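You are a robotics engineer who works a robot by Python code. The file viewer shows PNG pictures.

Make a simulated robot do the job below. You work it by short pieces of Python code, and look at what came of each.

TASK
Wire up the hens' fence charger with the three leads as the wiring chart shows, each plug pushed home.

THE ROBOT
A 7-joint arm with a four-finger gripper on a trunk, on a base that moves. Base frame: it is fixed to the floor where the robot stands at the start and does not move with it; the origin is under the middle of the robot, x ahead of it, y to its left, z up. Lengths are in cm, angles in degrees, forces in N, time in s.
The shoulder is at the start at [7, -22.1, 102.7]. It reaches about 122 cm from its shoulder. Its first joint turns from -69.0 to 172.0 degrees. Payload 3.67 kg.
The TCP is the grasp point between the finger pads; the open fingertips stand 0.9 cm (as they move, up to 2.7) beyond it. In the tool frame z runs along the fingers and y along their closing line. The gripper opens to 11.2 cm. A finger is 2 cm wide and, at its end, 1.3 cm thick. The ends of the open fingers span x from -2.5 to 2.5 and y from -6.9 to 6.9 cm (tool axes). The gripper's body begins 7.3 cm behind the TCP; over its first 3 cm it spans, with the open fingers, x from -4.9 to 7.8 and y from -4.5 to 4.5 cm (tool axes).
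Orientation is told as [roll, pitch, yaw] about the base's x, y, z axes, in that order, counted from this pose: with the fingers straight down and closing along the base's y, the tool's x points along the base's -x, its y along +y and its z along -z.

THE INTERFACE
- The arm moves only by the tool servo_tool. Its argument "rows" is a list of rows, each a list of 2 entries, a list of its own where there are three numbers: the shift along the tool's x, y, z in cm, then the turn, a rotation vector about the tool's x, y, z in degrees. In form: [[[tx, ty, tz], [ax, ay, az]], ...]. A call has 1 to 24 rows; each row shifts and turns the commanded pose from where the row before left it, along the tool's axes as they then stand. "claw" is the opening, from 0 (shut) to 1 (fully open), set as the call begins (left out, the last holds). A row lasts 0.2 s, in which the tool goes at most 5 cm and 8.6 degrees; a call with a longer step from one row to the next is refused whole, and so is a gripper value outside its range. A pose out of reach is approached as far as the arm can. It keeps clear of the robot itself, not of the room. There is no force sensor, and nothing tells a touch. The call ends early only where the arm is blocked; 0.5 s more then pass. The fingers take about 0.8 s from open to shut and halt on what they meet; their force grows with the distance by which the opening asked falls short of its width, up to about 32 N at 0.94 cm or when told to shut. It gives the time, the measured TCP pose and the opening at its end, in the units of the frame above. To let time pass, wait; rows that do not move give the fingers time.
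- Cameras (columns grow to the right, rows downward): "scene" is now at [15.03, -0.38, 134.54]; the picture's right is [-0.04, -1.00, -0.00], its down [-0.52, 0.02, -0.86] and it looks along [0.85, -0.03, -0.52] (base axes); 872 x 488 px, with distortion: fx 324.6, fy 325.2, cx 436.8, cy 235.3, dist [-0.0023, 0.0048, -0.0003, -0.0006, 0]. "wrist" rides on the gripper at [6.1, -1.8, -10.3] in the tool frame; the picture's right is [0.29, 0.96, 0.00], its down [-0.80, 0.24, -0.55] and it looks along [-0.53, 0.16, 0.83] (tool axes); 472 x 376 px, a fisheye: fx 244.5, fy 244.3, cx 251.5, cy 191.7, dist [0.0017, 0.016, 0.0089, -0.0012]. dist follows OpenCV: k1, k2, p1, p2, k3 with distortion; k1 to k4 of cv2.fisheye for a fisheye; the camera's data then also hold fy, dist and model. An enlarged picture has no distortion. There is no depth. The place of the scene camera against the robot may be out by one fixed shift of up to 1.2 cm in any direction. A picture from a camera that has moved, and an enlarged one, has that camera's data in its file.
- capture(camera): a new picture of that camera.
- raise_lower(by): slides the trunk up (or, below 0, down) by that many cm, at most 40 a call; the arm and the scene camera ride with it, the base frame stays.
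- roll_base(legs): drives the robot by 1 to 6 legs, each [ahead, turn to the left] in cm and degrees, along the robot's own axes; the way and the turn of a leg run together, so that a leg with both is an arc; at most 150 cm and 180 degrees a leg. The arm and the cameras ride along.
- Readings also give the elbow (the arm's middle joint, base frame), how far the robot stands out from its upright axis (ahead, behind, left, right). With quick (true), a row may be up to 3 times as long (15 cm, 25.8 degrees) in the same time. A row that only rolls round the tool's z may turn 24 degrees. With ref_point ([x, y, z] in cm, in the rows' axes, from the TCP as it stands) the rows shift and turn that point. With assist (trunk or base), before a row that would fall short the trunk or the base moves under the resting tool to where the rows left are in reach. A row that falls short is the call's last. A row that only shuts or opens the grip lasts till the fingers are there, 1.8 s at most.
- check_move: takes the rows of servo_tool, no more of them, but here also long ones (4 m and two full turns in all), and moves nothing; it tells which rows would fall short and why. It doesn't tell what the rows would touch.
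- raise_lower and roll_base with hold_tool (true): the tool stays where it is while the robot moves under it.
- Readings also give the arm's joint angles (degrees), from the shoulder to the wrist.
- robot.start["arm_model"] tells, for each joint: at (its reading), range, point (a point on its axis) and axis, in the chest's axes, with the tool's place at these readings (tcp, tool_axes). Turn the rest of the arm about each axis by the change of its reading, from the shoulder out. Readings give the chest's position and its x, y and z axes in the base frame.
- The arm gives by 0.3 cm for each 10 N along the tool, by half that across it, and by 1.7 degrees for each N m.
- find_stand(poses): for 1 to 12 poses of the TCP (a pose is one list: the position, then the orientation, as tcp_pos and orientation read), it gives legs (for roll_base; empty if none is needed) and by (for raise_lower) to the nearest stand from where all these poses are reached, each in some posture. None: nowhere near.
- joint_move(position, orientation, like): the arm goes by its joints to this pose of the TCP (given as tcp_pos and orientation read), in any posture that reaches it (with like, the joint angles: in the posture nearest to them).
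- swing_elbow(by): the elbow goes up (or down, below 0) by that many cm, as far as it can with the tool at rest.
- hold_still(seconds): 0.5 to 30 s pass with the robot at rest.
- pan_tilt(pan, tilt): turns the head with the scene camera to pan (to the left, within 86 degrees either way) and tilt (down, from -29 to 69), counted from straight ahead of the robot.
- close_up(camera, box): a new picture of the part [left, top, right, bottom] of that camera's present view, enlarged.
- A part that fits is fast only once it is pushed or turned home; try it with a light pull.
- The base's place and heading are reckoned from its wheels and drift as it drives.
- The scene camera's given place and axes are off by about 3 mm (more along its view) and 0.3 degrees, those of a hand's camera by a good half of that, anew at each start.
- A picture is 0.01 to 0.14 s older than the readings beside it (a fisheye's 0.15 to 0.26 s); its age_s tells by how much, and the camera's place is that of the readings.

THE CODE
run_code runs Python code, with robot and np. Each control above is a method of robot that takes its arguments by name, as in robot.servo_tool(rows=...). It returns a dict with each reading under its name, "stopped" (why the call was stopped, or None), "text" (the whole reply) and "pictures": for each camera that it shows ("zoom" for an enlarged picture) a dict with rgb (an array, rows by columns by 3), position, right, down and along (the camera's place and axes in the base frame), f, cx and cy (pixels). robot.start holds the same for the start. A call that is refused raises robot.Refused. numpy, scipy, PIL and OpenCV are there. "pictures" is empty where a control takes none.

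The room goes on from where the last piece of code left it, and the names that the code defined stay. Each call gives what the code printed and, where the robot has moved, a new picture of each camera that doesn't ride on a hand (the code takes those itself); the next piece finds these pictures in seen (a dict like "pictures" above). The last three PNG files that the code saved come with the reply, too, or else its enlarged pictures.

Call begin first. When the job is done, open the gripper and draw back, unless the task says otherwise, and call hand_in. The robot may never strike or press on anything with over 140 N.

Request:
begin()

```text
The code runs in /workdir/runs/start0.
clock: 0.0
tcp_pos: [63.61, 1.58, 120.76]
orientation: [0.0, 0.0, 0.0]
opening: 11.21
joint angles: [168.3, -2.8, 24.2, 94.4, -2.4, -73.8, 25.0]
elbow: [20.99, -18.37, 152.49]
trunk travel left (down, up): [-47.5, 36.5]
robot x, y, heading: [-0.06, 0.01, -0.2]
stands out: [69.5, 28.0, 30.0, 30.0]
chest position: [0.12, -0.06, 102.63]
chest axes: [[1.0, 0.0, -0.0001], [0.0, 1.0, 0.0002], [0.0001, -0.0002, 1.0]]
head pan, tilt: [-2.0, 31.2]
at 0 s; pictures: scene
```

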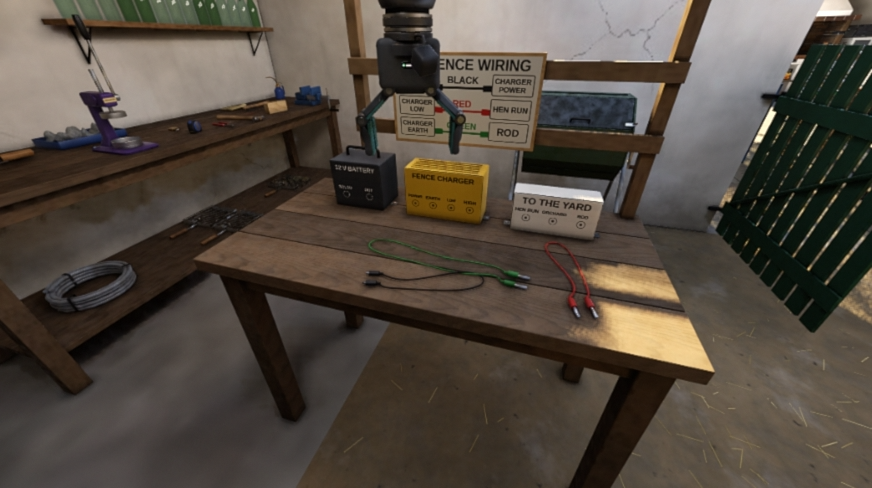

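```python
import numpy as np
from PIL import Image
print(robot.start.keys())
print(robot.start['arm_model'])
def save(p,name):
    Image.fromarray(p['rgb']).save(name)
r=robot.close_up(camera='scene',box=[380,40,560,160]); save(r['pictures']['zoom'],'a.png')
r=robot.close_up(camera='scene',box=[320,130,620,260]); save(r['pictures']['zoom'],'b.png')
r=robot.close_up(camera='scene',box=[340,210,620,340]); save(r['pictures']['zoom'],'c.png')
print({k:v for k,v in r['pictures']['zoom'].items() if k!='rgb'}, r['pictures']['zoom']['rgb'].shape)
print(r['text'])
```

```text
dict_keys(['stopped', 'text', 'clock', 'tcp_pos', 'orientation', 'opening', 'joint angles', 'elbow', 'trunk travel left (down, up)', 'robot x, y, heading', 'stands out', 'chest position', 'chest axes', 'head pan, tilt', 'pictures', 'arm_model'])
{'at': [168.27, -2.79, 24.25, 94.43, -2.39, -73.75, 24.97], 'range': [[-66.0, 170.0], [-23.0, 147.0], [-147.0, 147.0], [2.0, 144.0], [-164.0, 164.0], [-115.0, 115.0], [-172.0, 172.0]], 'point': [[6.99, -13.6, 0.01], [6.99, -22.13, 0.01], [10.15, -21.37, 15.27], [20.79, -18.09, 50.12], [35.15, -11.57, 49.33], [63.56, 1.65, 40.2], [63.56, 1.65, 34.7]], 'axis': [[0.0, -1.0, 0.0002], [0.9791, 0.0, -0.2032], [0.2029, 0.0489, 0.978], [-0.4111, 0.9107, 0.0398], [0.8704, 0.4052, -0.2798], [0.4221, -0.9066, 0.0002], [0.0001, -0.0002, -1.0]], 'slides': [False, False, False, False, False, False, False], 'tcp': [63.56, 1.65, 18.05], 'tool_axes': [[-1.0, 0.0, -0.0001], [0.0, 1.0, -0.0002], [0.0001, -0.0002, -1.0]]}
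{'position': array([ 15.03,  -0.38, 134.54]), 'right': array([-3.540e-02, -9.994e-01, -2.000e-04]), 'down': array([-0.5182,  0.0185, -0.8551]), 'along': array([ 0.8545, -0.0302, -0.5185]), 'f': 1009.9, 'cx': 301.2, 'cy': 120.0, 'age_s': 0.038} (487, 872, 3)
3.11 times; it has an f, cx and cy of its own
at 0 s; pictures: a.png, b.png, c.png
```

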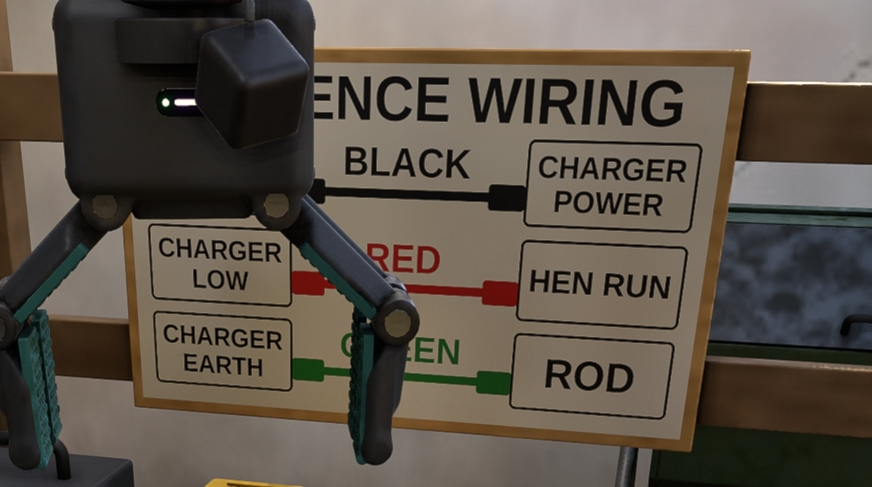

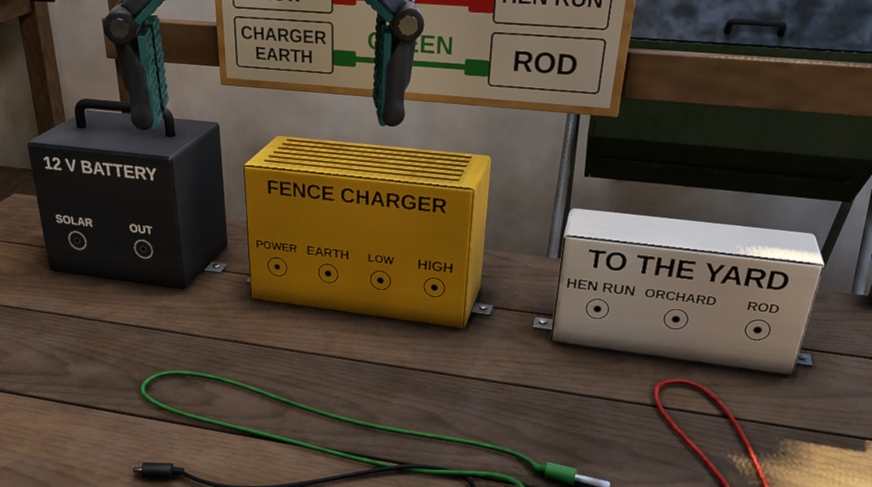

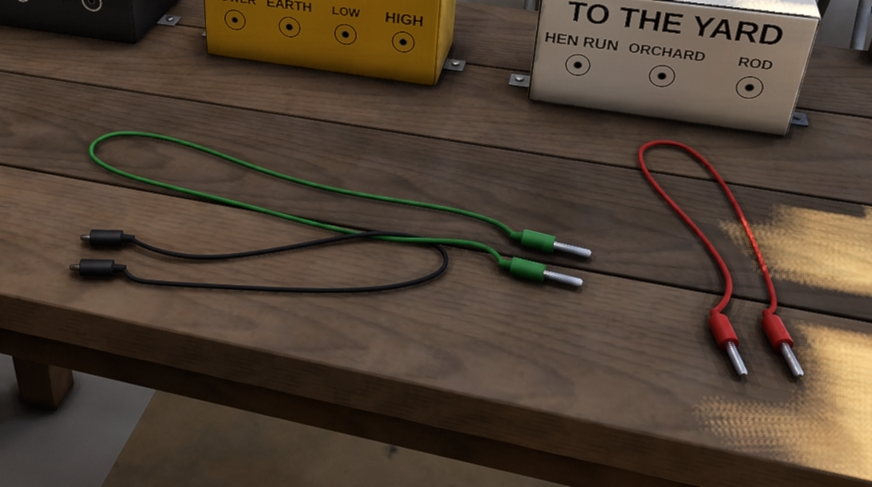

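```python
import cv2
from scipy.spatial.transform import Rotation as Rot
np.set_printoptions(precision=3,suppress=True)
r=robot.capture(camera='wrist'); p=r['pictures']['wrist']; save(p,'a.png')
print({k:v for k,v in p.items() if k!='rgb'})
print(r['text'])
r=robot.close_up(camera='scene',box=[350,250,450,306]); save(r['pictures']['zoom'],'b.png')
r=robot.close_up(camera='scene',box=[480,255,620,333]); save(r['pictures']['zoom'],'c.png')
print({k:v for k,v in robot.start['pictures']['scene'].items() if k!='rgb'})
```

```text
{'position': array([ 57.56,  -0.25, 131.1 ]), 'right': array([-0.288,  0.958,  0.003]), 'down': array([0.798, 0.238, 0.554]), 'along': array([ 0.53 ,  0.162, -0.833]), 'f': 244.5, 'cx': 251.5, 'cy': 191.7, 'fy': 244.3, 'dist': array([ 0.002,  0.016,  0.009, -0.001]), 'model': 'fisheye', 'age_s': 0.21}
taken
{'position': array([ 15.03,  -0.38, 134.54]), 'right': array([-0.035, -0.999, -0.   ]), 'down': array([-0.518,  0.018, -0.855]), 'along': array([ 0.855, -0.03 , -0.518]), 'f': 324.6, 'cx': 436.8, 'cy': 235.3, 'fy': 325.2, 'dist': array([-0.002,  0.005, -0.   , -0.001,  0.   ]), 'model': 'radial', 'age_s': 0.038}
at 0 s; pictures: a.png, b.png, c.png
```

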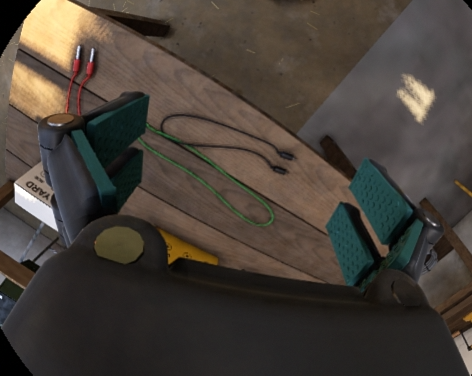

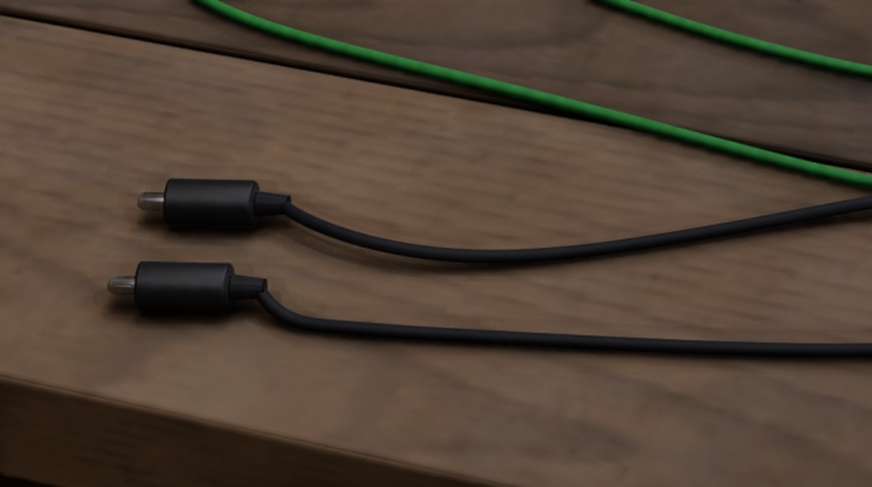

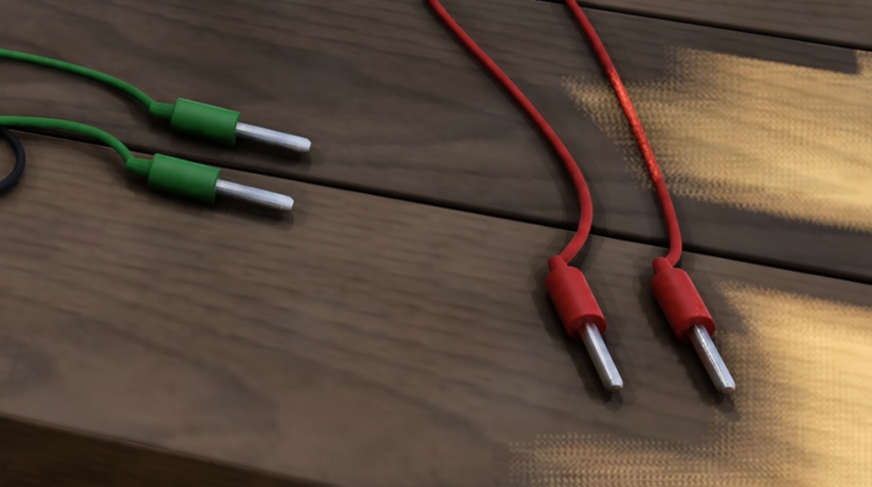

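```python
def ray(p,u,v):
    fx=p['f']; fy=p.get('fy',fx)
    K=np.array([[fx,0,p['cx']],[0,fy,p['cy']],[0,0,1.]])
    pt=np.array([[[u,v]]],float)
    m=p.get('model')
    if m=='fisheye': x,y=cv2.fisheye.undistortPoints(pt,K,np.array(p['dist'],float))[0,0]
    elif m=='radial': x,y=cv2.undistortPoints(pt,K,np.array(p['dist'],float))[0,0]
    else: x,y=(u-p['cx'])/fx,(v-p['cy'])/fy
    d=x*np.array(p['right'])+y*np.array(p['down'])+np.array(p['along'])
    return np.array(p['position'],float),d/np.linalg.norm(d)
def proj(p,P):
    P=np.atleast_2d(np.array(P,float))-p['position']
    c=np.stack([P@p['right'],P@p['down'],P@p['along']],1)
    fx=p['f']; fy=p.get('fy',fx)
    K=np.array([[fx,0,p['cx']],[0,fy,p['cy']],[0,0,1.]])
    m=p.get('model')
    if m=='fisheye': return cv2.fisheye.projectPoints(c[None],np.zeros(3),np.zeros(3),K,np.array(p['dist'],float))[0][0]
    if m=='radial': return cv2.projectPoints(c,np.zeros(3),np.zeros(3),K,np.array(p['dist'],float))[0][:,0]
    return np.stack([c[:,0]/c[:,2]*fx+p['cx'],c[:,1]/c[:,2]*fy+p['cy']],1)
def tri(rays):
    A=np.zeros((3,3));b=np.zeros(3)
    for o,d in rays:
        M=np.eye(3)-np.outer(d,d);A+=M;b+=M@o
    X=np.linalg.solve(A,b)
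    return X,[float(np.linalg.norm(np.cross(X-o,d))) for o,d in rays]
def onz(p,u,v,z):
    o,d=ray(p,u,v); return o+d*(z-o[2])/d[2]
def onplane(p,u,v,P0,n):
    o,d=ray(p,u,v); return o+d*((P0-o)@n)/(d@n)
S0=robot.start['pictures']['scene']; W0=p
for s,w in [((371.5,283),(286,156)),((374.5,273.3),(280,170)),((577.5,317),(80,46)),((596.5,317),(93,49))]:
    print(tri([ray(S0,*s),ray(W0,*w)]))
```

```text
(array([76.6  , 13.264, 84.09 ]), [0.046471240638632644, 0.04647124063862592])
(array([80.041, 13.033, 84.373]), [0.12594125782894464, 0.12594125782895507])
(array([ 62.542, -32.094,  86.285]), [1.2895152209750589, 1.2895152209750493])
(array([ 63.551, -34.473,  83.272]), [1.7142821182832038, 1.7142821182831964])
at 0 s; pictures: none, as the robot has not moved
```

```python
for s,w in [((596.5,317),(80,46)),((577.5,317),(93,49))]:
    print(tri([ray(S0,*s),ray(W0,*w)]))
for n,uv in dict(tFL=(195,260),tFR=(714,372),tBR=(642,222),tBL=(326,178),batL=(337,203),batR=(383,209),batRB=(398,197),chL=(406,213),chR=(480,223),ydL=(510,229),ydR=(593,240),g1=(529,278.5),g1b=(504,272),g2=(526.5,287.5),g2b=(500,281),r1=(578,317),r1b=(571,296),r2=(596.5,317),r2b=(587.5,296),gl=(369,245),rl=(552,242),bl=(484,280)).items():
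    print(n,onz(S0,*uv,83.5))
```

```text
(array([ 63.009, -35.33 ,  84.551]), [0.2749362772231651, 0.27493627722317626])
(array([ 63.344, -31.647,  84.498]), [0.05209984724302154, 0.052099847243021816])
tFL [88.647 62.137 83.5  ]
tFR [ 50.277 -51.292  83.5  ]
tBR [105.059 -70.393  83.5  ]
tBL [147.934  42.287  83.5  ]
batL [122.962  32.006  83.5  ]
batR [117.518  14.83   83.5  ]
batRB [127.392  10.254  83.5  ]
chL [114.188   6.65   83.5  ]
chR [106.299 -17.591  83.5  ]
ydL [102.12  -26.414  83.5  ]
ydR [ 94.798 -49.534  83.5  ]
g1 [ 77.638 -25.554  83.5  ]
g1b [ 80.471 -19.891  83.5  ]
g2 [ 74.282 -24.007  83.5  ]
g2b [ 76.934 -18.143  83.5  ]
r1 [ 64.334 -32.44   83.5  ]
r1b [ 70.932 -33.516  83.5  ]
r2 [ 64.19  -36.408  83.5  ]
r2b [ 70.793 -37.344  83.5  ]
gl [94.449 16.419 83.5  ]
rl [ 94.148 -37.007  83.5  ]
bl [ 77.462 -14.265  83.5  ]
at 0 s; pictures: none, as the robot has not moved
```

```python
R0=np.diag([-1.,1,-1])
def RofO(o): return Rot.from_euler('xyz',o,degrees=True).as_matrix()@R0
def OofR(R): return Rot.from_matrix(R@R0.T).as_euler('xyz',degrees=True)
ST={'r':robot.start}
def upd(r):
    if 'tcp_pos' in r: ST['r']=r
    return r
def pose():
    r=ST['r']; return np.array(r['tcp_pos'],float),RofO(r['orientation'])
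def mkrows(P0,Ra,P1,Rb,step=4.0,astep=7.5,nmin=1):
    rv=Rot.from_matrix(Ra.T@Rb).as_rotvec()
    n=max(nmin,int(np.ceil(np.linalg.norm(P1-P0)/step)),int(np.ceil(np.degrees(np.linalg.norm(rv))/astep)))
    rows=[];R=Ra.copy();dR=Rot.from_rotvec(rv/n).as_matrix()
    for i in range(n):
        rows.append([(R.T@((P1-P0)/n)).tolist(),np.degrees(rv/n).tolist()]);R=R@dR
    return rows
def brief(r):
    print('t',r.get('clock'),'pos',r.get('tcp_pos'),'ori',r.get('orientation'),'open',r.get('opening'),'q',r.get('joint angles'),'STOP' if r.get('stopped') else '',r.get('stopped') or '')
def go(P,R=None,step=4.0,astep=7.5,claw=None,quiet=False,nmin=1):
    P0,Ra=pose()
    if R is None: R=Ra
    R=np.array(R,float)
    if R.shape==(3,): R=RofO(R)
    rows=mkrows(P0,Ra,np.array(P,float),R,step,astep,nmin)
    for i in range(0,len(rows),24):
        kw={} if claw is None else {'claw':claw}
        r=upd(robot.servo_tool(rows=rows[i:i+24],**kw))
        if r['stopped']: print(r['text']); break
    if not quiet: brief(r)
    return r
def cap(c,name=None):
    p=robot.capture(camera=c)['pictures'][c]
    if name: save(p,name)
    return p
def zoom(c,box,name=None):
    p=robot.close_up(camera=c,box=[float(b) for b in box])['pictures']['zoom']
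    if name: save(p,name)
    return p
z=zoom('scene',[430,255,520,305],'a.png')
r=go([58,-28,122],[0,0,0]); print(r['text'])
z=zoom('scene',[380,40,560,160],'b.png')
```

```text
t 2.2 pos [58.0, -27.93, 122.01] ori [0.0, 0.0, 0.0] open 11.21 q [169.7, 39.7, 32.6, 106.1, -38.7, -88.2, 35.1]  
clock: 2.2
tcp_pos: [58.0, -27.93, 122.01]
orientation: [0.0, 0.0, 0.0]
opening: 11.21
joint angles: [169.7, 39.7, 32.6, 106.1, -38.7, -88.2, 35.1]
elbow: [17.11, -54.01, 142.71]
joints allow a turn about the tool's z of: [130.0, -230.0]
trunk travel left (down, up): [-47.5, 36.5]
robot x, y, heading: [-0.06, 0.01, -0.2]
stands out: [63.5, 28.0, 30.0, 63.6]
chest position: [0.11, -0.01, 102.64]
chest axes: [[1.0, 0.0001, 0.0], [-0.0001, 1.0, -0.0004], [0.0, 0.0004, 1.0]]
head pan, tilt: [-2.0, 31.2]
at 2 s; pictures: scene, a.png, b.png
```

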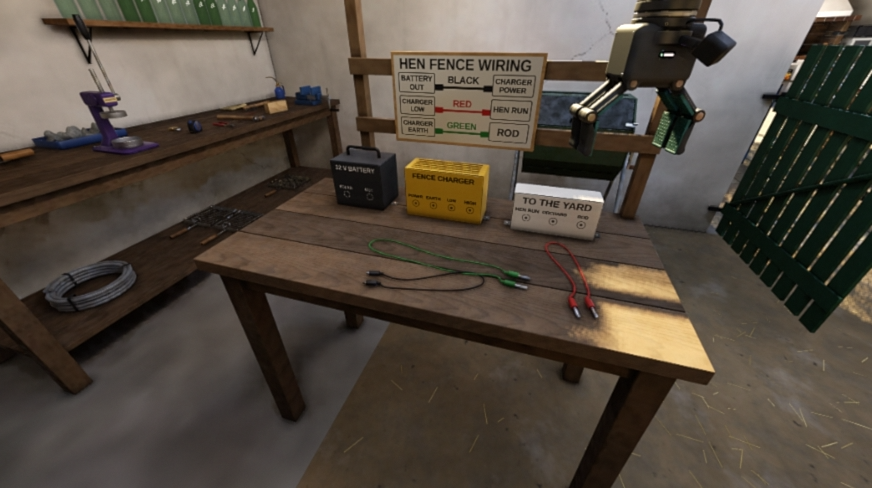

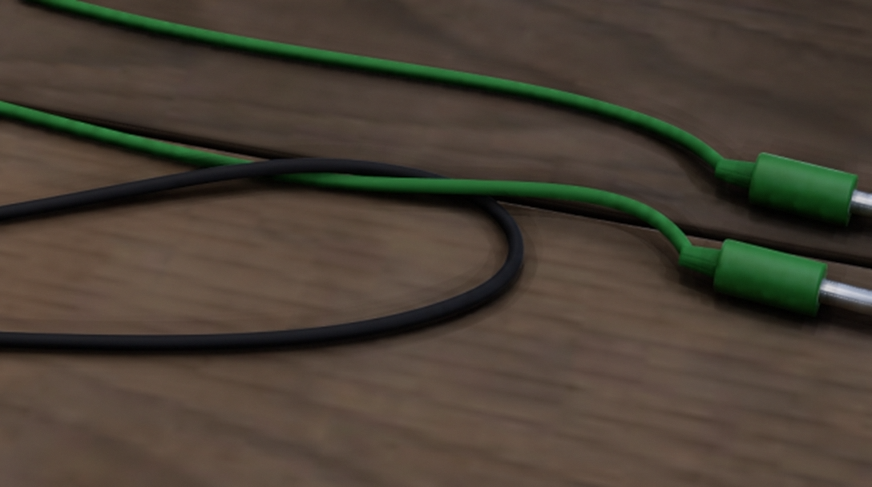

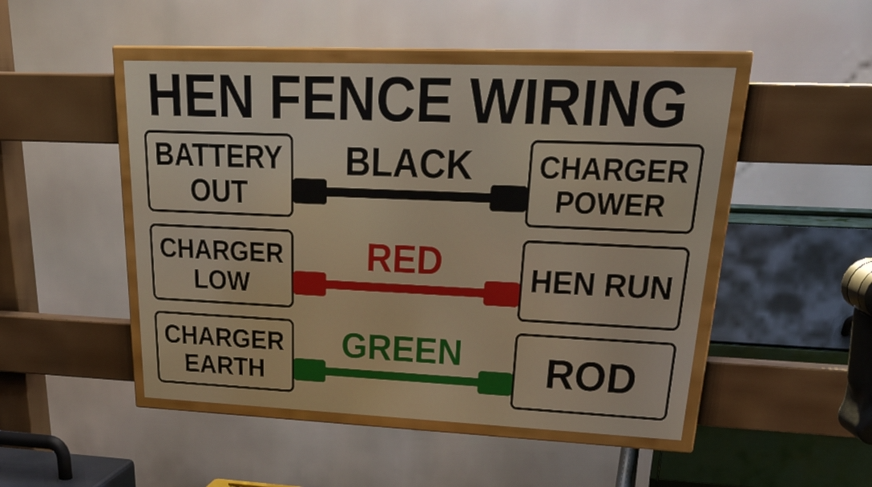

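```python
AM=robot.start['arm_model']
q_at=np.array(AM['at']);pts=np.array(AM['point']);axs=np.array(AM['axis']);axs/=np.linalg.norm(axs,axis=1)[:,None]
rng=np.array(AM['range'])
def fk(q,allp=False):
    R=np.eye(3);t=np.zeros(3);J=[]
    for i in range(7):
        J.append((R@pts[i]+t,R@axs[i]))
        Ri=Rot.from_rotvec(axs[i]*np.radians(q[i]-q_at[i])).as_matrix()
        t=t+R@(pts[i]-Ri@pts[i]);R=R@Ri
    P=R@np.array(AM['tcp'])+t;Rt=R@np.array(AM['tool_axes']).T
    return (P,Rt,J) if allp else (P,Rt)
print(fk(ST['r']['joint angles']))
def ik(P,R,q0,it=60):
    q=np.array(q0,float)
    for k in range(it):
        p,r_,J=fk(q,True)
        e=np.r_[P-p,30*Rot.from_matrix(R@r_.T).as_rotvec()]
        if np.linalg.norm(e)<0.02: break
        Jm=np.array([np.r_[np.cross(a,p-o),30*a] for o,a in J]).T
        dq=Jm.T@np.linalg.solve(Jm@Jm.T+4*np.eye(6),e)
        dq=np.degrees(dq);m=np.abs(dq).max()
        if m>15:dq*=15/m
        q=np.clip(q+dq,rng[:,0]+1,rng[:,1]-1)
    return q,np.linalg.norm(e)
q0=ST['r']['joint angles']
for n0,u0,hz in [(20,35,102.6),(20,35,112),(20,25,102.6)]:
  print('stand',n0,u0,hz)
  for nm,(n,u,z,o) in dict(black=(69,37,86,[0,0,106]),green=(80,4,86,[0,0,-94]),red=(75,-11,86,[0,0,-165]),red2=(75,-11,86,[0,0,195]),rod=(103,-13,91,[0,0,0]),out=(103,56,91,[0,0,0]),outT=(103,56,91,[0,-45,0]),rodT=(103,-13,91,[0,-45,0]),lowT=(103,27,91,[0,-60,0])).items():
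    q,e=ik(np.array([n-n0,u-u0,z-hz]),RofO(o),q0);print(nm,q.round(0),round(e,2))
```

```text
(array([ 58.038, -27.989,  19.367]), array([[-1.   , -0.001,  0.001],
       [-0.001,  1.   ,  0.002],
       [-0.001,  0.002, -1.   ]]))
stand 20 35 102.6
black [133.  21.  55. 130. -65. -54. -17.] 0.0
green [155.  23.   4. 123. -39. -38. 120.] 0.0
red [160.  21. -19. 123. -23. -33. 159.] 0.0
red2 [160.  21. -19. 123. -23. -33. 159.] 0.0
rod [134.  43.  28.  81. -53. -70.  14.] 0.01
out [124.  -9.  44.  66. -33. -68.  48.] 0.0
outT [142. -22.  29.  93. -80. -26. 105.] 0.02
rodT [ 148.   54.   15.  106. -107.  -27.   58.] 0.0
lowT [ 135.   18.   32.  117. -144.  -49.  129.] 0.0
stand 20 35 112
black [127.  15.  48. 131. -76. -46. -10.] 0.0
green [145.  21.   2. 124. -44. -27. 124.] 0.01
red [150.  23. -18. 124. -26. -22. 162.] 0.0
red2 [150.  23. -18. 124. -26. -22. 162.] 0.0
rod [127.  43.  27.  82. -55. -63.  15.] 0.0
out [118. -10.  41.  67. -37. -61.  50.] 0.01
outT [143. -22.   5.  99. -18.   4.  68.] 26.57
rodT [ 137.   56.   19.  106. -124.  -25.   71.] 0.01
lowT [ 124.   19.   34.  116. -152.  -56.  131.] 0.0
stand 20 25 102.6
black [131.   9.  59. 123. -61. -53. -14.] 0.01
green [153.  14.  10. 124. -31. -34. 124.] 0.0
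red [159.  12. -11. 128. -15. -29. 163.] 0.0
red2 [159.  12. -11. 128. -15. -29. 163.] 0.0
rod [134.  37.  29.  86. -51. -67.  22.] 0.0
out [119. -19.  44.  51. -31. -73.  49.] 0.0
outT [134. -22.  39.  82. -81. -40. 100.] 0.02
rodT [ 146.   44.   17.  111. -117.  -27.   78.] 0.0
lowT [ 137.    3.   31.  112. -136.  -46.  137.] 0.0
at 2 s; pictures: none, as the robot has not moved
```

```python
r=upd(robot.roll_base(legs=[[0,42],[40.3,0],[0,-60.3]])); print(r['text'])
r=upd(robot.pan_tilt(pan=-8,tilt=38)); print(r['text'])
```

```text
clock: 9.4
tcp_pos: [77.32, -17.8, 121.85]
orientation: [0.1, 0.0, -17.7]
opening: 11.21
joint angles: [169.4, 39.9, 32.9, 106.2, -39.0, -88.3, 35.4]
elbow: [30.71, -30.19, 142.68]
trunk travel left (down, up): [-47.6, 36.4]
robot x, y, heading: [30.25, 27.17, -17.8]
stands out: [63.5, 28.0, 30.0, 63.9]
chest position: [30.39, 26.6, 102.86]
chest axes: [[0.9524, -0.3047, -0.0002], [0.3047, 0.9524, 0.0003], [0.0001, -0.0004, 1.0]]
head pan, tilt: [-2.0, 31.2]
clock: 10.5
tcp_pos: [77.36, -17.78, 121.86]
orientation: [0.0, 0.0, -17.7]
opening: 11.21
joint angles: [169.4, 39.9, 32.9, 106.2, -39.0, -88.3, 35.4]
elbow: [30.69, -30.39, 142.59]
trunk travel left (down, up): [-47.6, 36.4]
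robot x, y, heading: [30.26, 27.16, -17.8]
stands out: [63.5, 28.0, 30.0, 63.9]
chest position: [30.39, 26.58, 102.86]
chest axes: [[0.9528, -0.3037, -0.0001], [0.3037, 0.9528, 0.0005], [0.0, -0.0005, 1.0]]
head pan, tilt: [-7.9, 37.9]
at 11 s; pictures: scene
```

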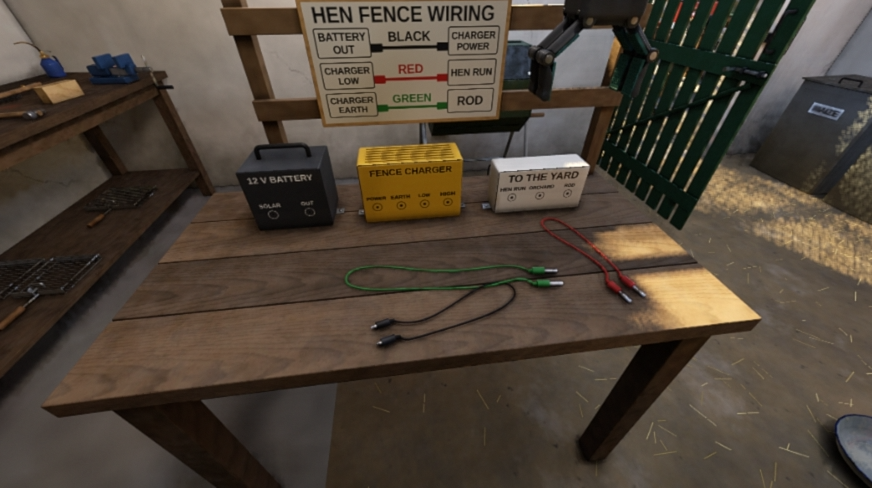

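```python
S1=cap('scene')
zb=zoom('scene',[225,135,375,235],'a.png')
zc=zoom('scene',[345,140,490,228],'b.png')
zy=zoom('scene',[470,145,615,226],'c.png')
for z in (zb,zc,zy): print({k:v for k,v in z.items() if k!='rgb'})
```

```text
{'position': array([ 43.81,  20.9 , 133.45]), 'right': array([-0.431, -0.902, -0.   ]), 'down': array([-0.555,  0.266, -0.788]), 'along': array([ 0.712, -0.34 , -0.615]), 'f': 1584.5, 'cx': 1103.0, 'cy': 488.4, 'age_s': 0.043}
{'position': array([ 43.81,  20.9 , 133.45]), 'right': array([-0.431, -0.902, -0.   ]), 'down': array([-0.555,  0.266, -0.788]), 'along': array([ 0.712, -0.34 , -0.615]), 'f': 1799.9, 'cx': 542.9, 'cy': 527.5, 'age_s': 0.043}
{'position': array([ 43.81,  20.9 , 133.45]), 'right': array([-0.431, -0.902, -0.   ]), 'down': array([-0.555,  0.266, -0.788]), 'along': array([ 0.712, -0.34 , -0.615]), 'f': 1949.6, 'cx': -199.8, 'cy': 542.1, 'age_s': 0.043}
at 11 s; pictures: a.png, b.png, c.png
```

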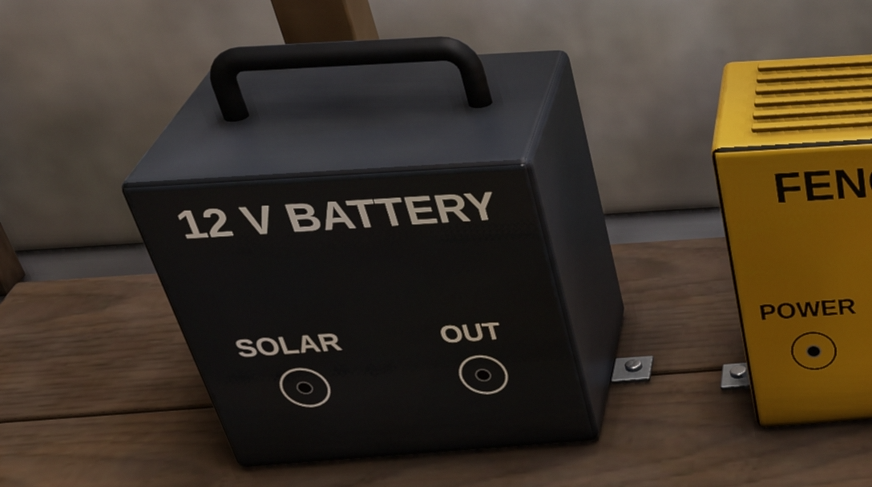

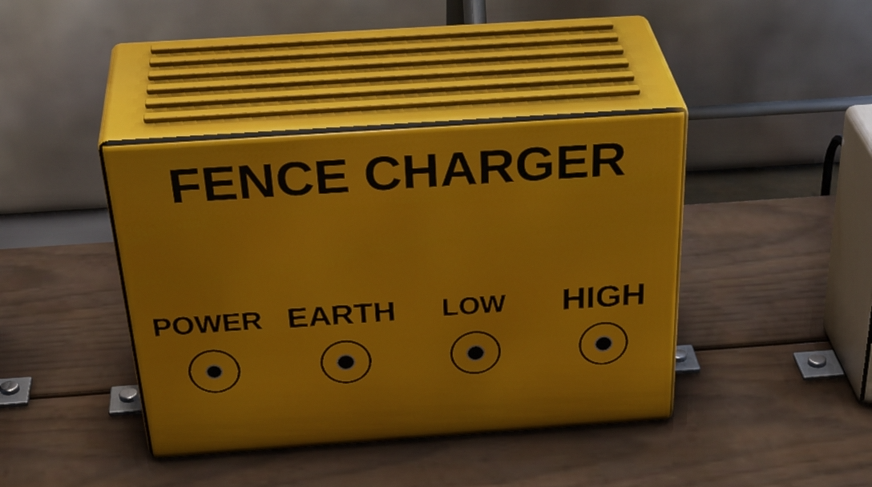

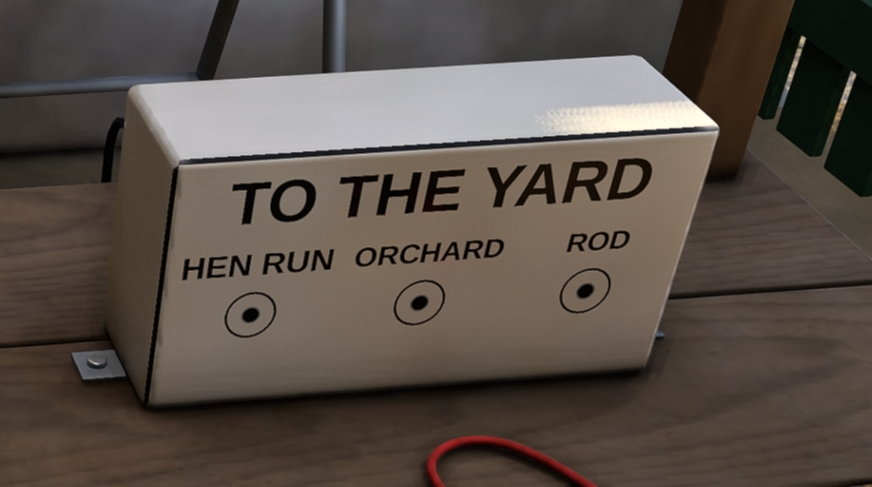

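```python
ZT=83.5
for nm,z,bl,br,tl,tr,socks in [('bat',zb,(240,465),(598,439),(124,186),(526,163),[(305,387),(484,375)]),('chg',zc,(153,456),(672,418),(101,145),(687,110),[(214,372),(346,362),(476,353),(604,344)]),('yard',zy,(146,406),(644,369),(177,165),(719,128),[(250,315),(420,302),(585,291)])]:
    A=onz(z,*bl,ZT);B=onz(z,*br,ZT);d=(A-B)/np.linalg.norm(A-B);n=np.array([d[1],-d[0],0])
    print(nm,A,B,'yaw',np.degrees(np.arctan2(n[1],n[0])),'top',onplane(z,*tl,A,n),onplane(z,*tr,A,n))
    for s in socks: print('   ',onplane(z,*s,A,n))
r=go([80,5,112],[0,0,-18],claw=0.15)
r=upd(robot.hold_still(seconds=0.5))
w=cap('wrist','a.png')
S=cap('scene'); uv=proj(S,pose()[0])[0];print(uv)
z=zoom('scene',[uv[0]-130,max(0,uv[1]-110),uv[0]+130,uv[1]+40],'b.png')
```

```text
bat [122.854  33.127  83.5  ] [117.1    15.778  83.5  ] yaw -18.34948912675466 top [122.836  33.072  99.592] [117.169  15.987  99.624]
    [121.403  28.752  88.028]
    [118.627  20.383  88.015]
chg [114.579   7.643  83.5  ] [106.72  -16.149  83.5  ] yaw -18.278676902607618 top [114.59    7.676  99.59 ] [106.738 -16.095  99.689]
    [113.522   4.443  87.967]
    [111.613  -1.335  88.017]
    [109.708  -7.103  88.02 ]
    [107.805 -12.864  88.031]
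yard [103.891 -25.326  83.5  ] [ 96.401 -48.159  83.5  ] yaw -18.16163892468363 top [103.897 -25.305  95.65 ] [ 96.415 -48.116  95.824]
    [102.565 -29.368  88.005]
    [100.109 -36.855  88.065]
    [ 97.677 -44.269  88.037]
t 12.4 pos [79.89, 5.1, 112.09] ori [0.0, -0.3, -17.8] open 1.69 q [151.8, 31.6, 56.9, 117.0, -41.9, -77.0, 63.8]  
[427.514 181.459]
at 13 s; pictures: scene, a.png, b.png
```

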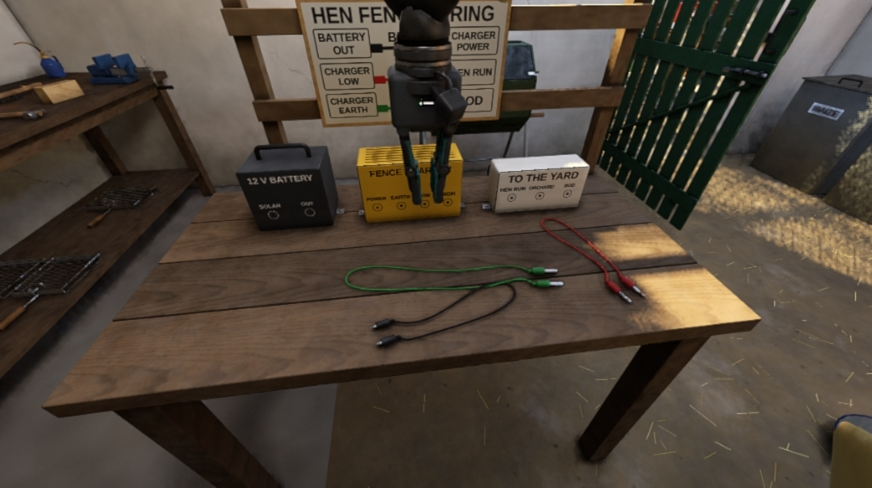

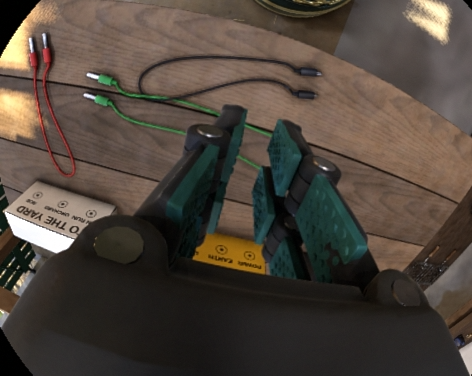

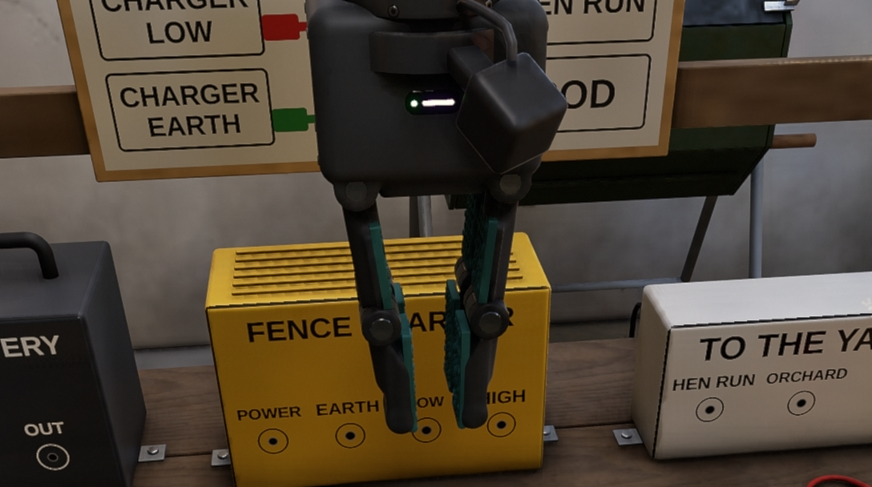

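```python
r=go([82,3,122],[0,0,65])
r=upd(robot.pan_tilt(pan=-8,tilt=12))
S=cap('scene'); P,R=pose()
uv=proj(S,P+R@np.array([0,0,-6.]))[0];print(uv)
z=zoom('scene',[uv[0]-150,max(0,uv[1]-95),uv[0]+150,uv[1]+85])
def grid(z,P,R,y,name,xs=range(-6,10),zs=range(-14,5)):
    im=z['rgb'].copy()
    for x in xs:
        for zz in zs:
            u,v=proj(z,P+R@np.array([x,y,zz],float))[0]
            cv2.circle(im,(int(round(u)),int(round(v))),2 if (x==0 or zz==0) else 1,(255,0,0) if (x==0 or zz==0) else (255,255,0),-1)
    Image.fromarray(im).save(name)
grid(z,P,R,2.0,'a.png')
uv=proj(S,P)[0]
z=zoom('scene',[uv[0]-72,max(0,uv[1]-50),uv[0]+72,uv[1]+31])
grid(z,P,R,1.5,'b.png')
print(R.T@(S['position']-P))
```

```text
t 15.9 pos [81.91, 2.9, 122.09] ori [0.1, 0.0, 65.0] open 1.69 q [140.0, 36.0, 77.3, 105.9, -46.9, -96.7, -14.8]  
[434.386 244.636]
[ -0.098  41.285 -15.958]
at 17 s; pictures: scene, a.png, b.png
```

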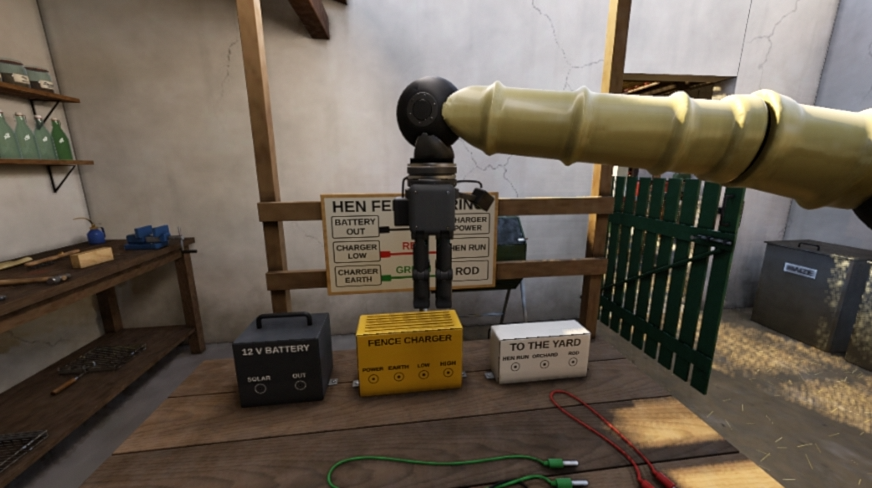

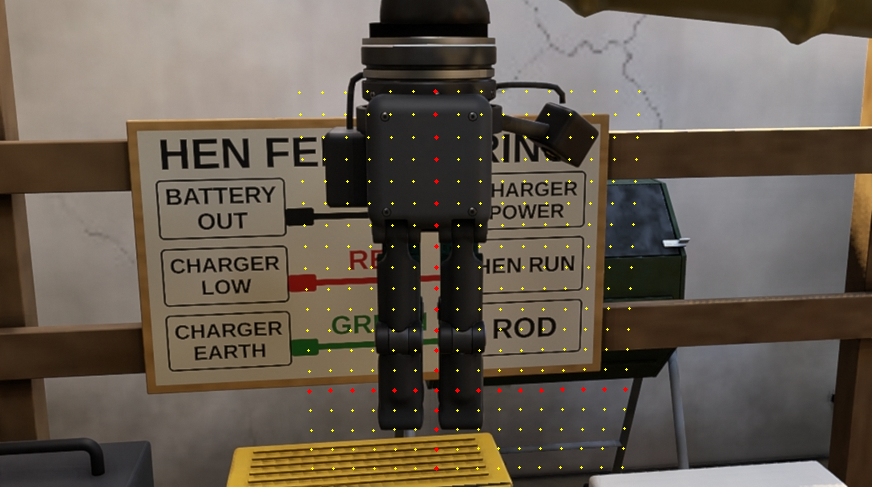

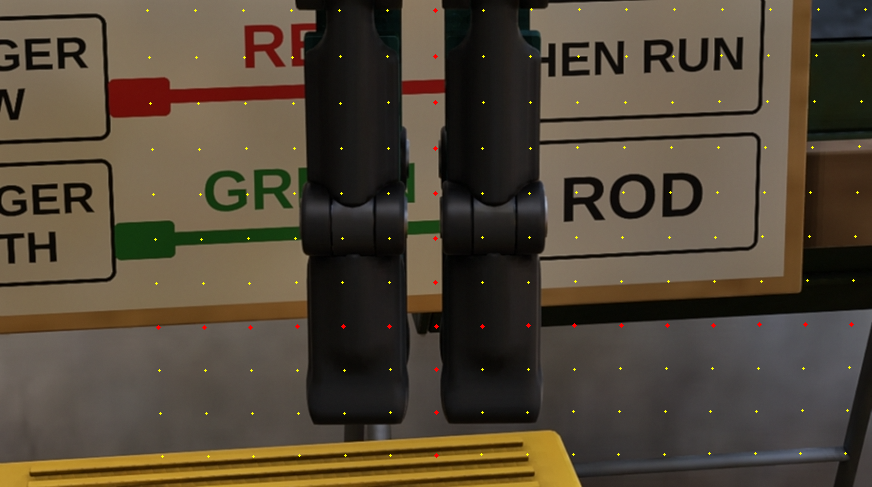

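```python
r=go([85,0,118],[0,0,-18.3],claw=1.0)
r=upd(robot.pan_tilt(pan=-8,tilt=42))
S=cap('scene')
def zat(c,P,half=36,name=None,base=None):
    base=base or cap(c)
    u,v=proj(base,P)[0]
    H,W=base['rgb'].shape[:2]
    hv=half*H/W
    u=np.clip(u,half,W-half);v=np.clip(v,hv,H-hv)
    return zoom(c,[u-half,v-hv,u+half,v+hv],name)
zk=zat('scene',[78.5,11.5,84.2],50,'a.png',S)
zg=zat('scene',[77,-21,84.2],50,'b.png',S)
zr=zat('scene',[66,-34,84.2],50,'c.png',S)
for z in (zk,zg,zr): print(z['f'],z['rgb'].shape)
```

```text
t 19.9 pos [85.08, 0.11, 117.96] ori [-0.3, -0.1, -18.5] open 11.17 q [150.5, 32.0, 56.9, 105.6, -42.1, -85.2, 57.0]  
2828.3 (487, 872, 3)
2825.9 (487, 872, 3)
2826.1 (487, 872, 3)
at 21 s; pictures: scene, a.png, b.png, c.png
```

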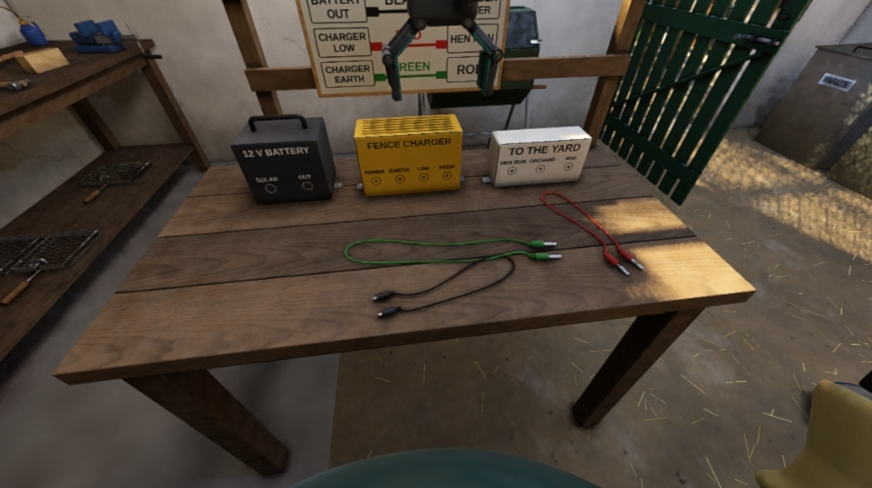

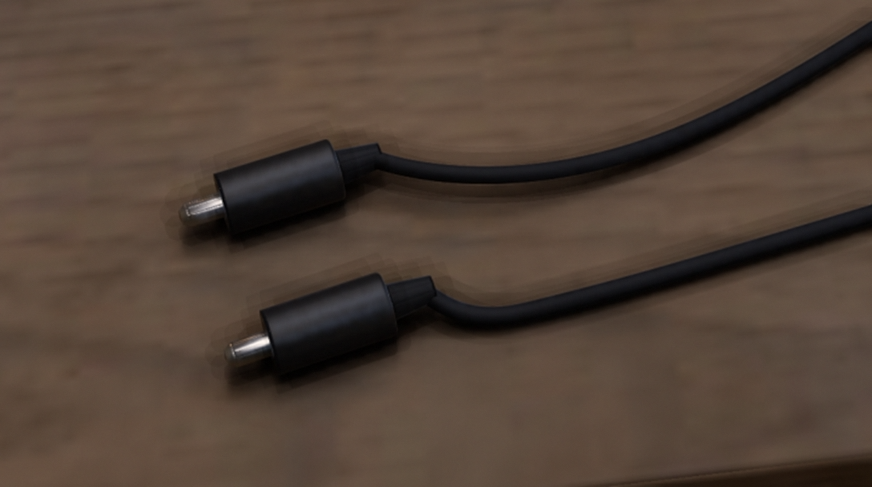

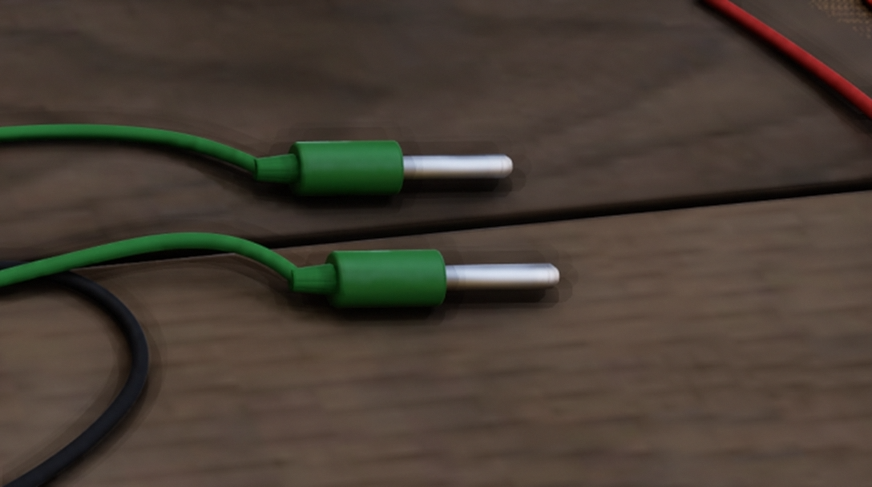

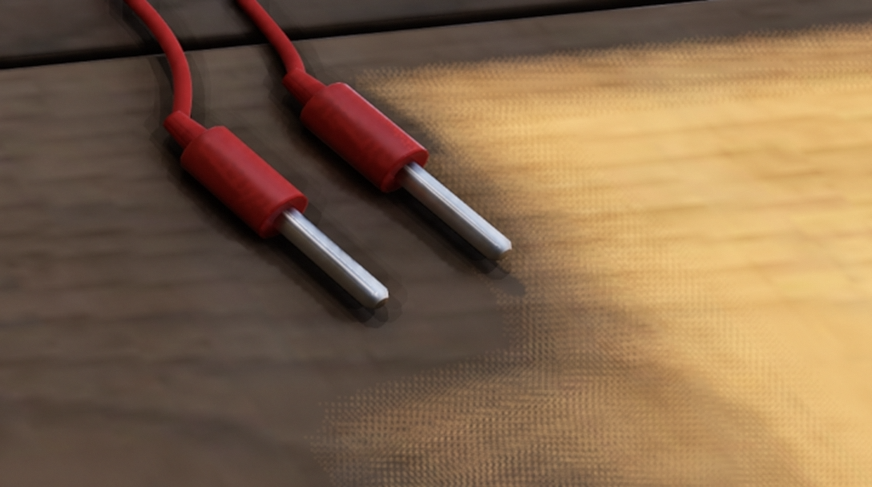

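```python
for nm,z,pp,dd in [('kfar',zk,[(180,215),(221,204),(337,172),(380,159)],[(270,156),(287,216)]),('knear',zk,[(225,354),(268,343),(389,305),(433,290)],[(320,290),(340,355)]),('gfar',zg,[(513,166),(403,167),(294,168),(256,169)],[(350,141),(350,194)]),('gnear',zg,[(560,275),(445,277),(331,279),(293,280)],[(388,250),(388,306)]),('rL',zr,[(381,299),(285,216),(200,142),(174,120)],[(262,158),(222,200)]),('rR',zr,[(504,249),(407,171),(321,99),(293,77)],[(383,114),(342,158)])]:
    X=np.array([onz(z,*p_,84.2) for p_ in pp]); d=X[0]-X[-1]
    dep=(X[1]-z['position'])@z['along']
    print(nm,X[:,:2].tolist().__repr__()[:0],X[:,:2].round(2).tolist(),'len',np.linalg.norm(np.diff(X,axis=0),axis=1),'head',np.degrees(np.arctan2(d[1],d[0])).round(1),'dia',np.linalg.norm(np.subtract(*dd))*dep/z['f'])
```

```text
kfar  [[81.52, 16.09], [81.42, 15.22], [81.15, 12.73], [81.08, 11.78]] len [0.871 2.504 0.949] head 84.2 dia 1.3170345075236718
knear  [[77.81, 16.29], [77.68, 15.43], [77.48, 12.91], [77.44, 11.96]] len [0.873 2.53  0.944] head 85.1 dia 1.3744698621714764
gfar  [[78.32, -24.53], [79.48, -22.04], [80.63, -19.57], [81.01, -18.69]] len [2.751 2.724 0.955] head -114.7 dia 1.320858026144701
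gnear  [[74.87, -22.97], [76.01, -20.45], [77.14, -17.95], [77.51, -17.11]] len [2.77  2.742 0.916] head -114.2 dia 1.3393898357899285
rL  [[65.35, -31.45], [68.14, -31.55], [70.75, -31.66], [71.57, -31.68]] len [2.786 2.621 0.814] head 177.9 dia 1.352207997586168
rR  [[65.2, -35.27], [67.93, -35.33], [70.55, -35.46], [71.39, -35.47]] len [2.725 2.622 0.847] head 178.2 dia 1.4250039061773587
at 21 s; pictures: none, as the robot has not moved
```

```python
YAW=-18.27
N=np.array([np.cos(np.radians(YAW)),np.sin(np.radians(YAW)),0]);U=np.array([-N[1],N[0],0]);Z=np.array([0,0,1.])
def nuz(P): P=np.array(P,float); return np.array([P@N,P@U,P[2]])
def xyz(n,u,z): return n*N+u*U+z*Z
SOCK=dict(SOLAR=[121.403,28.752,88.03],OUT=[118.627,20.383,88.02],POWER=[113.522,4.443,88.0],EARTH=[111.613,-1.335,88.02],LOW=[109.708,-7.103,88.02],HIGH=[107.805,-12.864,88.03],HEN=[102.565,-29.368,88.0],ORCH=[100.109,-36.855,88.05],ROD=[97.677,-44.269,88.04])
SOCK={k:np.array(v) for k,v in SOCK.items()}
for k,v in SOCK.items(): print(k,nuz(v))
def Rt(roll=0,lean=0,yaw=0):
    # roll about the plug's axis, lean: hand leans back from the face, yaw relative to the table
    return Rot.from_euler('z',YAW+yaw,degrees=True).as_matrix()@Rot.from_euler('x',roll,degrees=True).as_matrix()@Rot.from_euler('y',-lean,degrees=True).as_matrix()@R0
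print(Rt(0,20)[:,2])
r=go(xyz(92,30,98),Rt(0,20))
r=upd(robot.hold_still(seconds=0.5));brief(r)
w=cap('wrist','a.png')
print(proj(w,[SOCK[k] for k in ('POWER','EARTH','LOW','HIGH')]))
z=zat('wrist',SOCK['LOW'],45,'b.png',w);print(z['f'],z['rgb'].shape,proj(z,SOCK['LOW']))
```

```text
SOLAR [106.269  65.362  88.03 ]
OUT [106.257  56.544  88.02 ]
POWER [106.406  39.808  88.   ]
EARTH [106.405  33.722  88.02 ]
LOW [106.404  27.648  88.02 ]
HIGH [106.403  21.581  88.03 ]
HEN [106.601   4.266  88.   ]
ORCH [106.616  -3.613  88.05 ]
ROD [106.631 -11.416  88.04 ]
[ 0.325 -0.107 -0.94 ]
t 22.9 pos [96.55, -0.4, 97.91] ori [-0.1, -19.9, -18.3] open 11.17 q [140.4, 25.7, 47.0, 113.2, -72.2, -55.4, 71.9]  
t 23.4 pos [96.71, -0.4, 97.87] ori [-0.1, -19.9, -18.3] open 11.2 q [140.5, 25.6, 47.0, 113.2, -72.3, -55.3, 72.0]  
[[303.102 208.59 ]
 [258.415 197.694]
 [210.322 185.721]
 [162.41  173.744]]
1218.8 (472, 472, 3) [[245.541 237.083]]
at 23 s; pictures: scene, a.png, b.png
```

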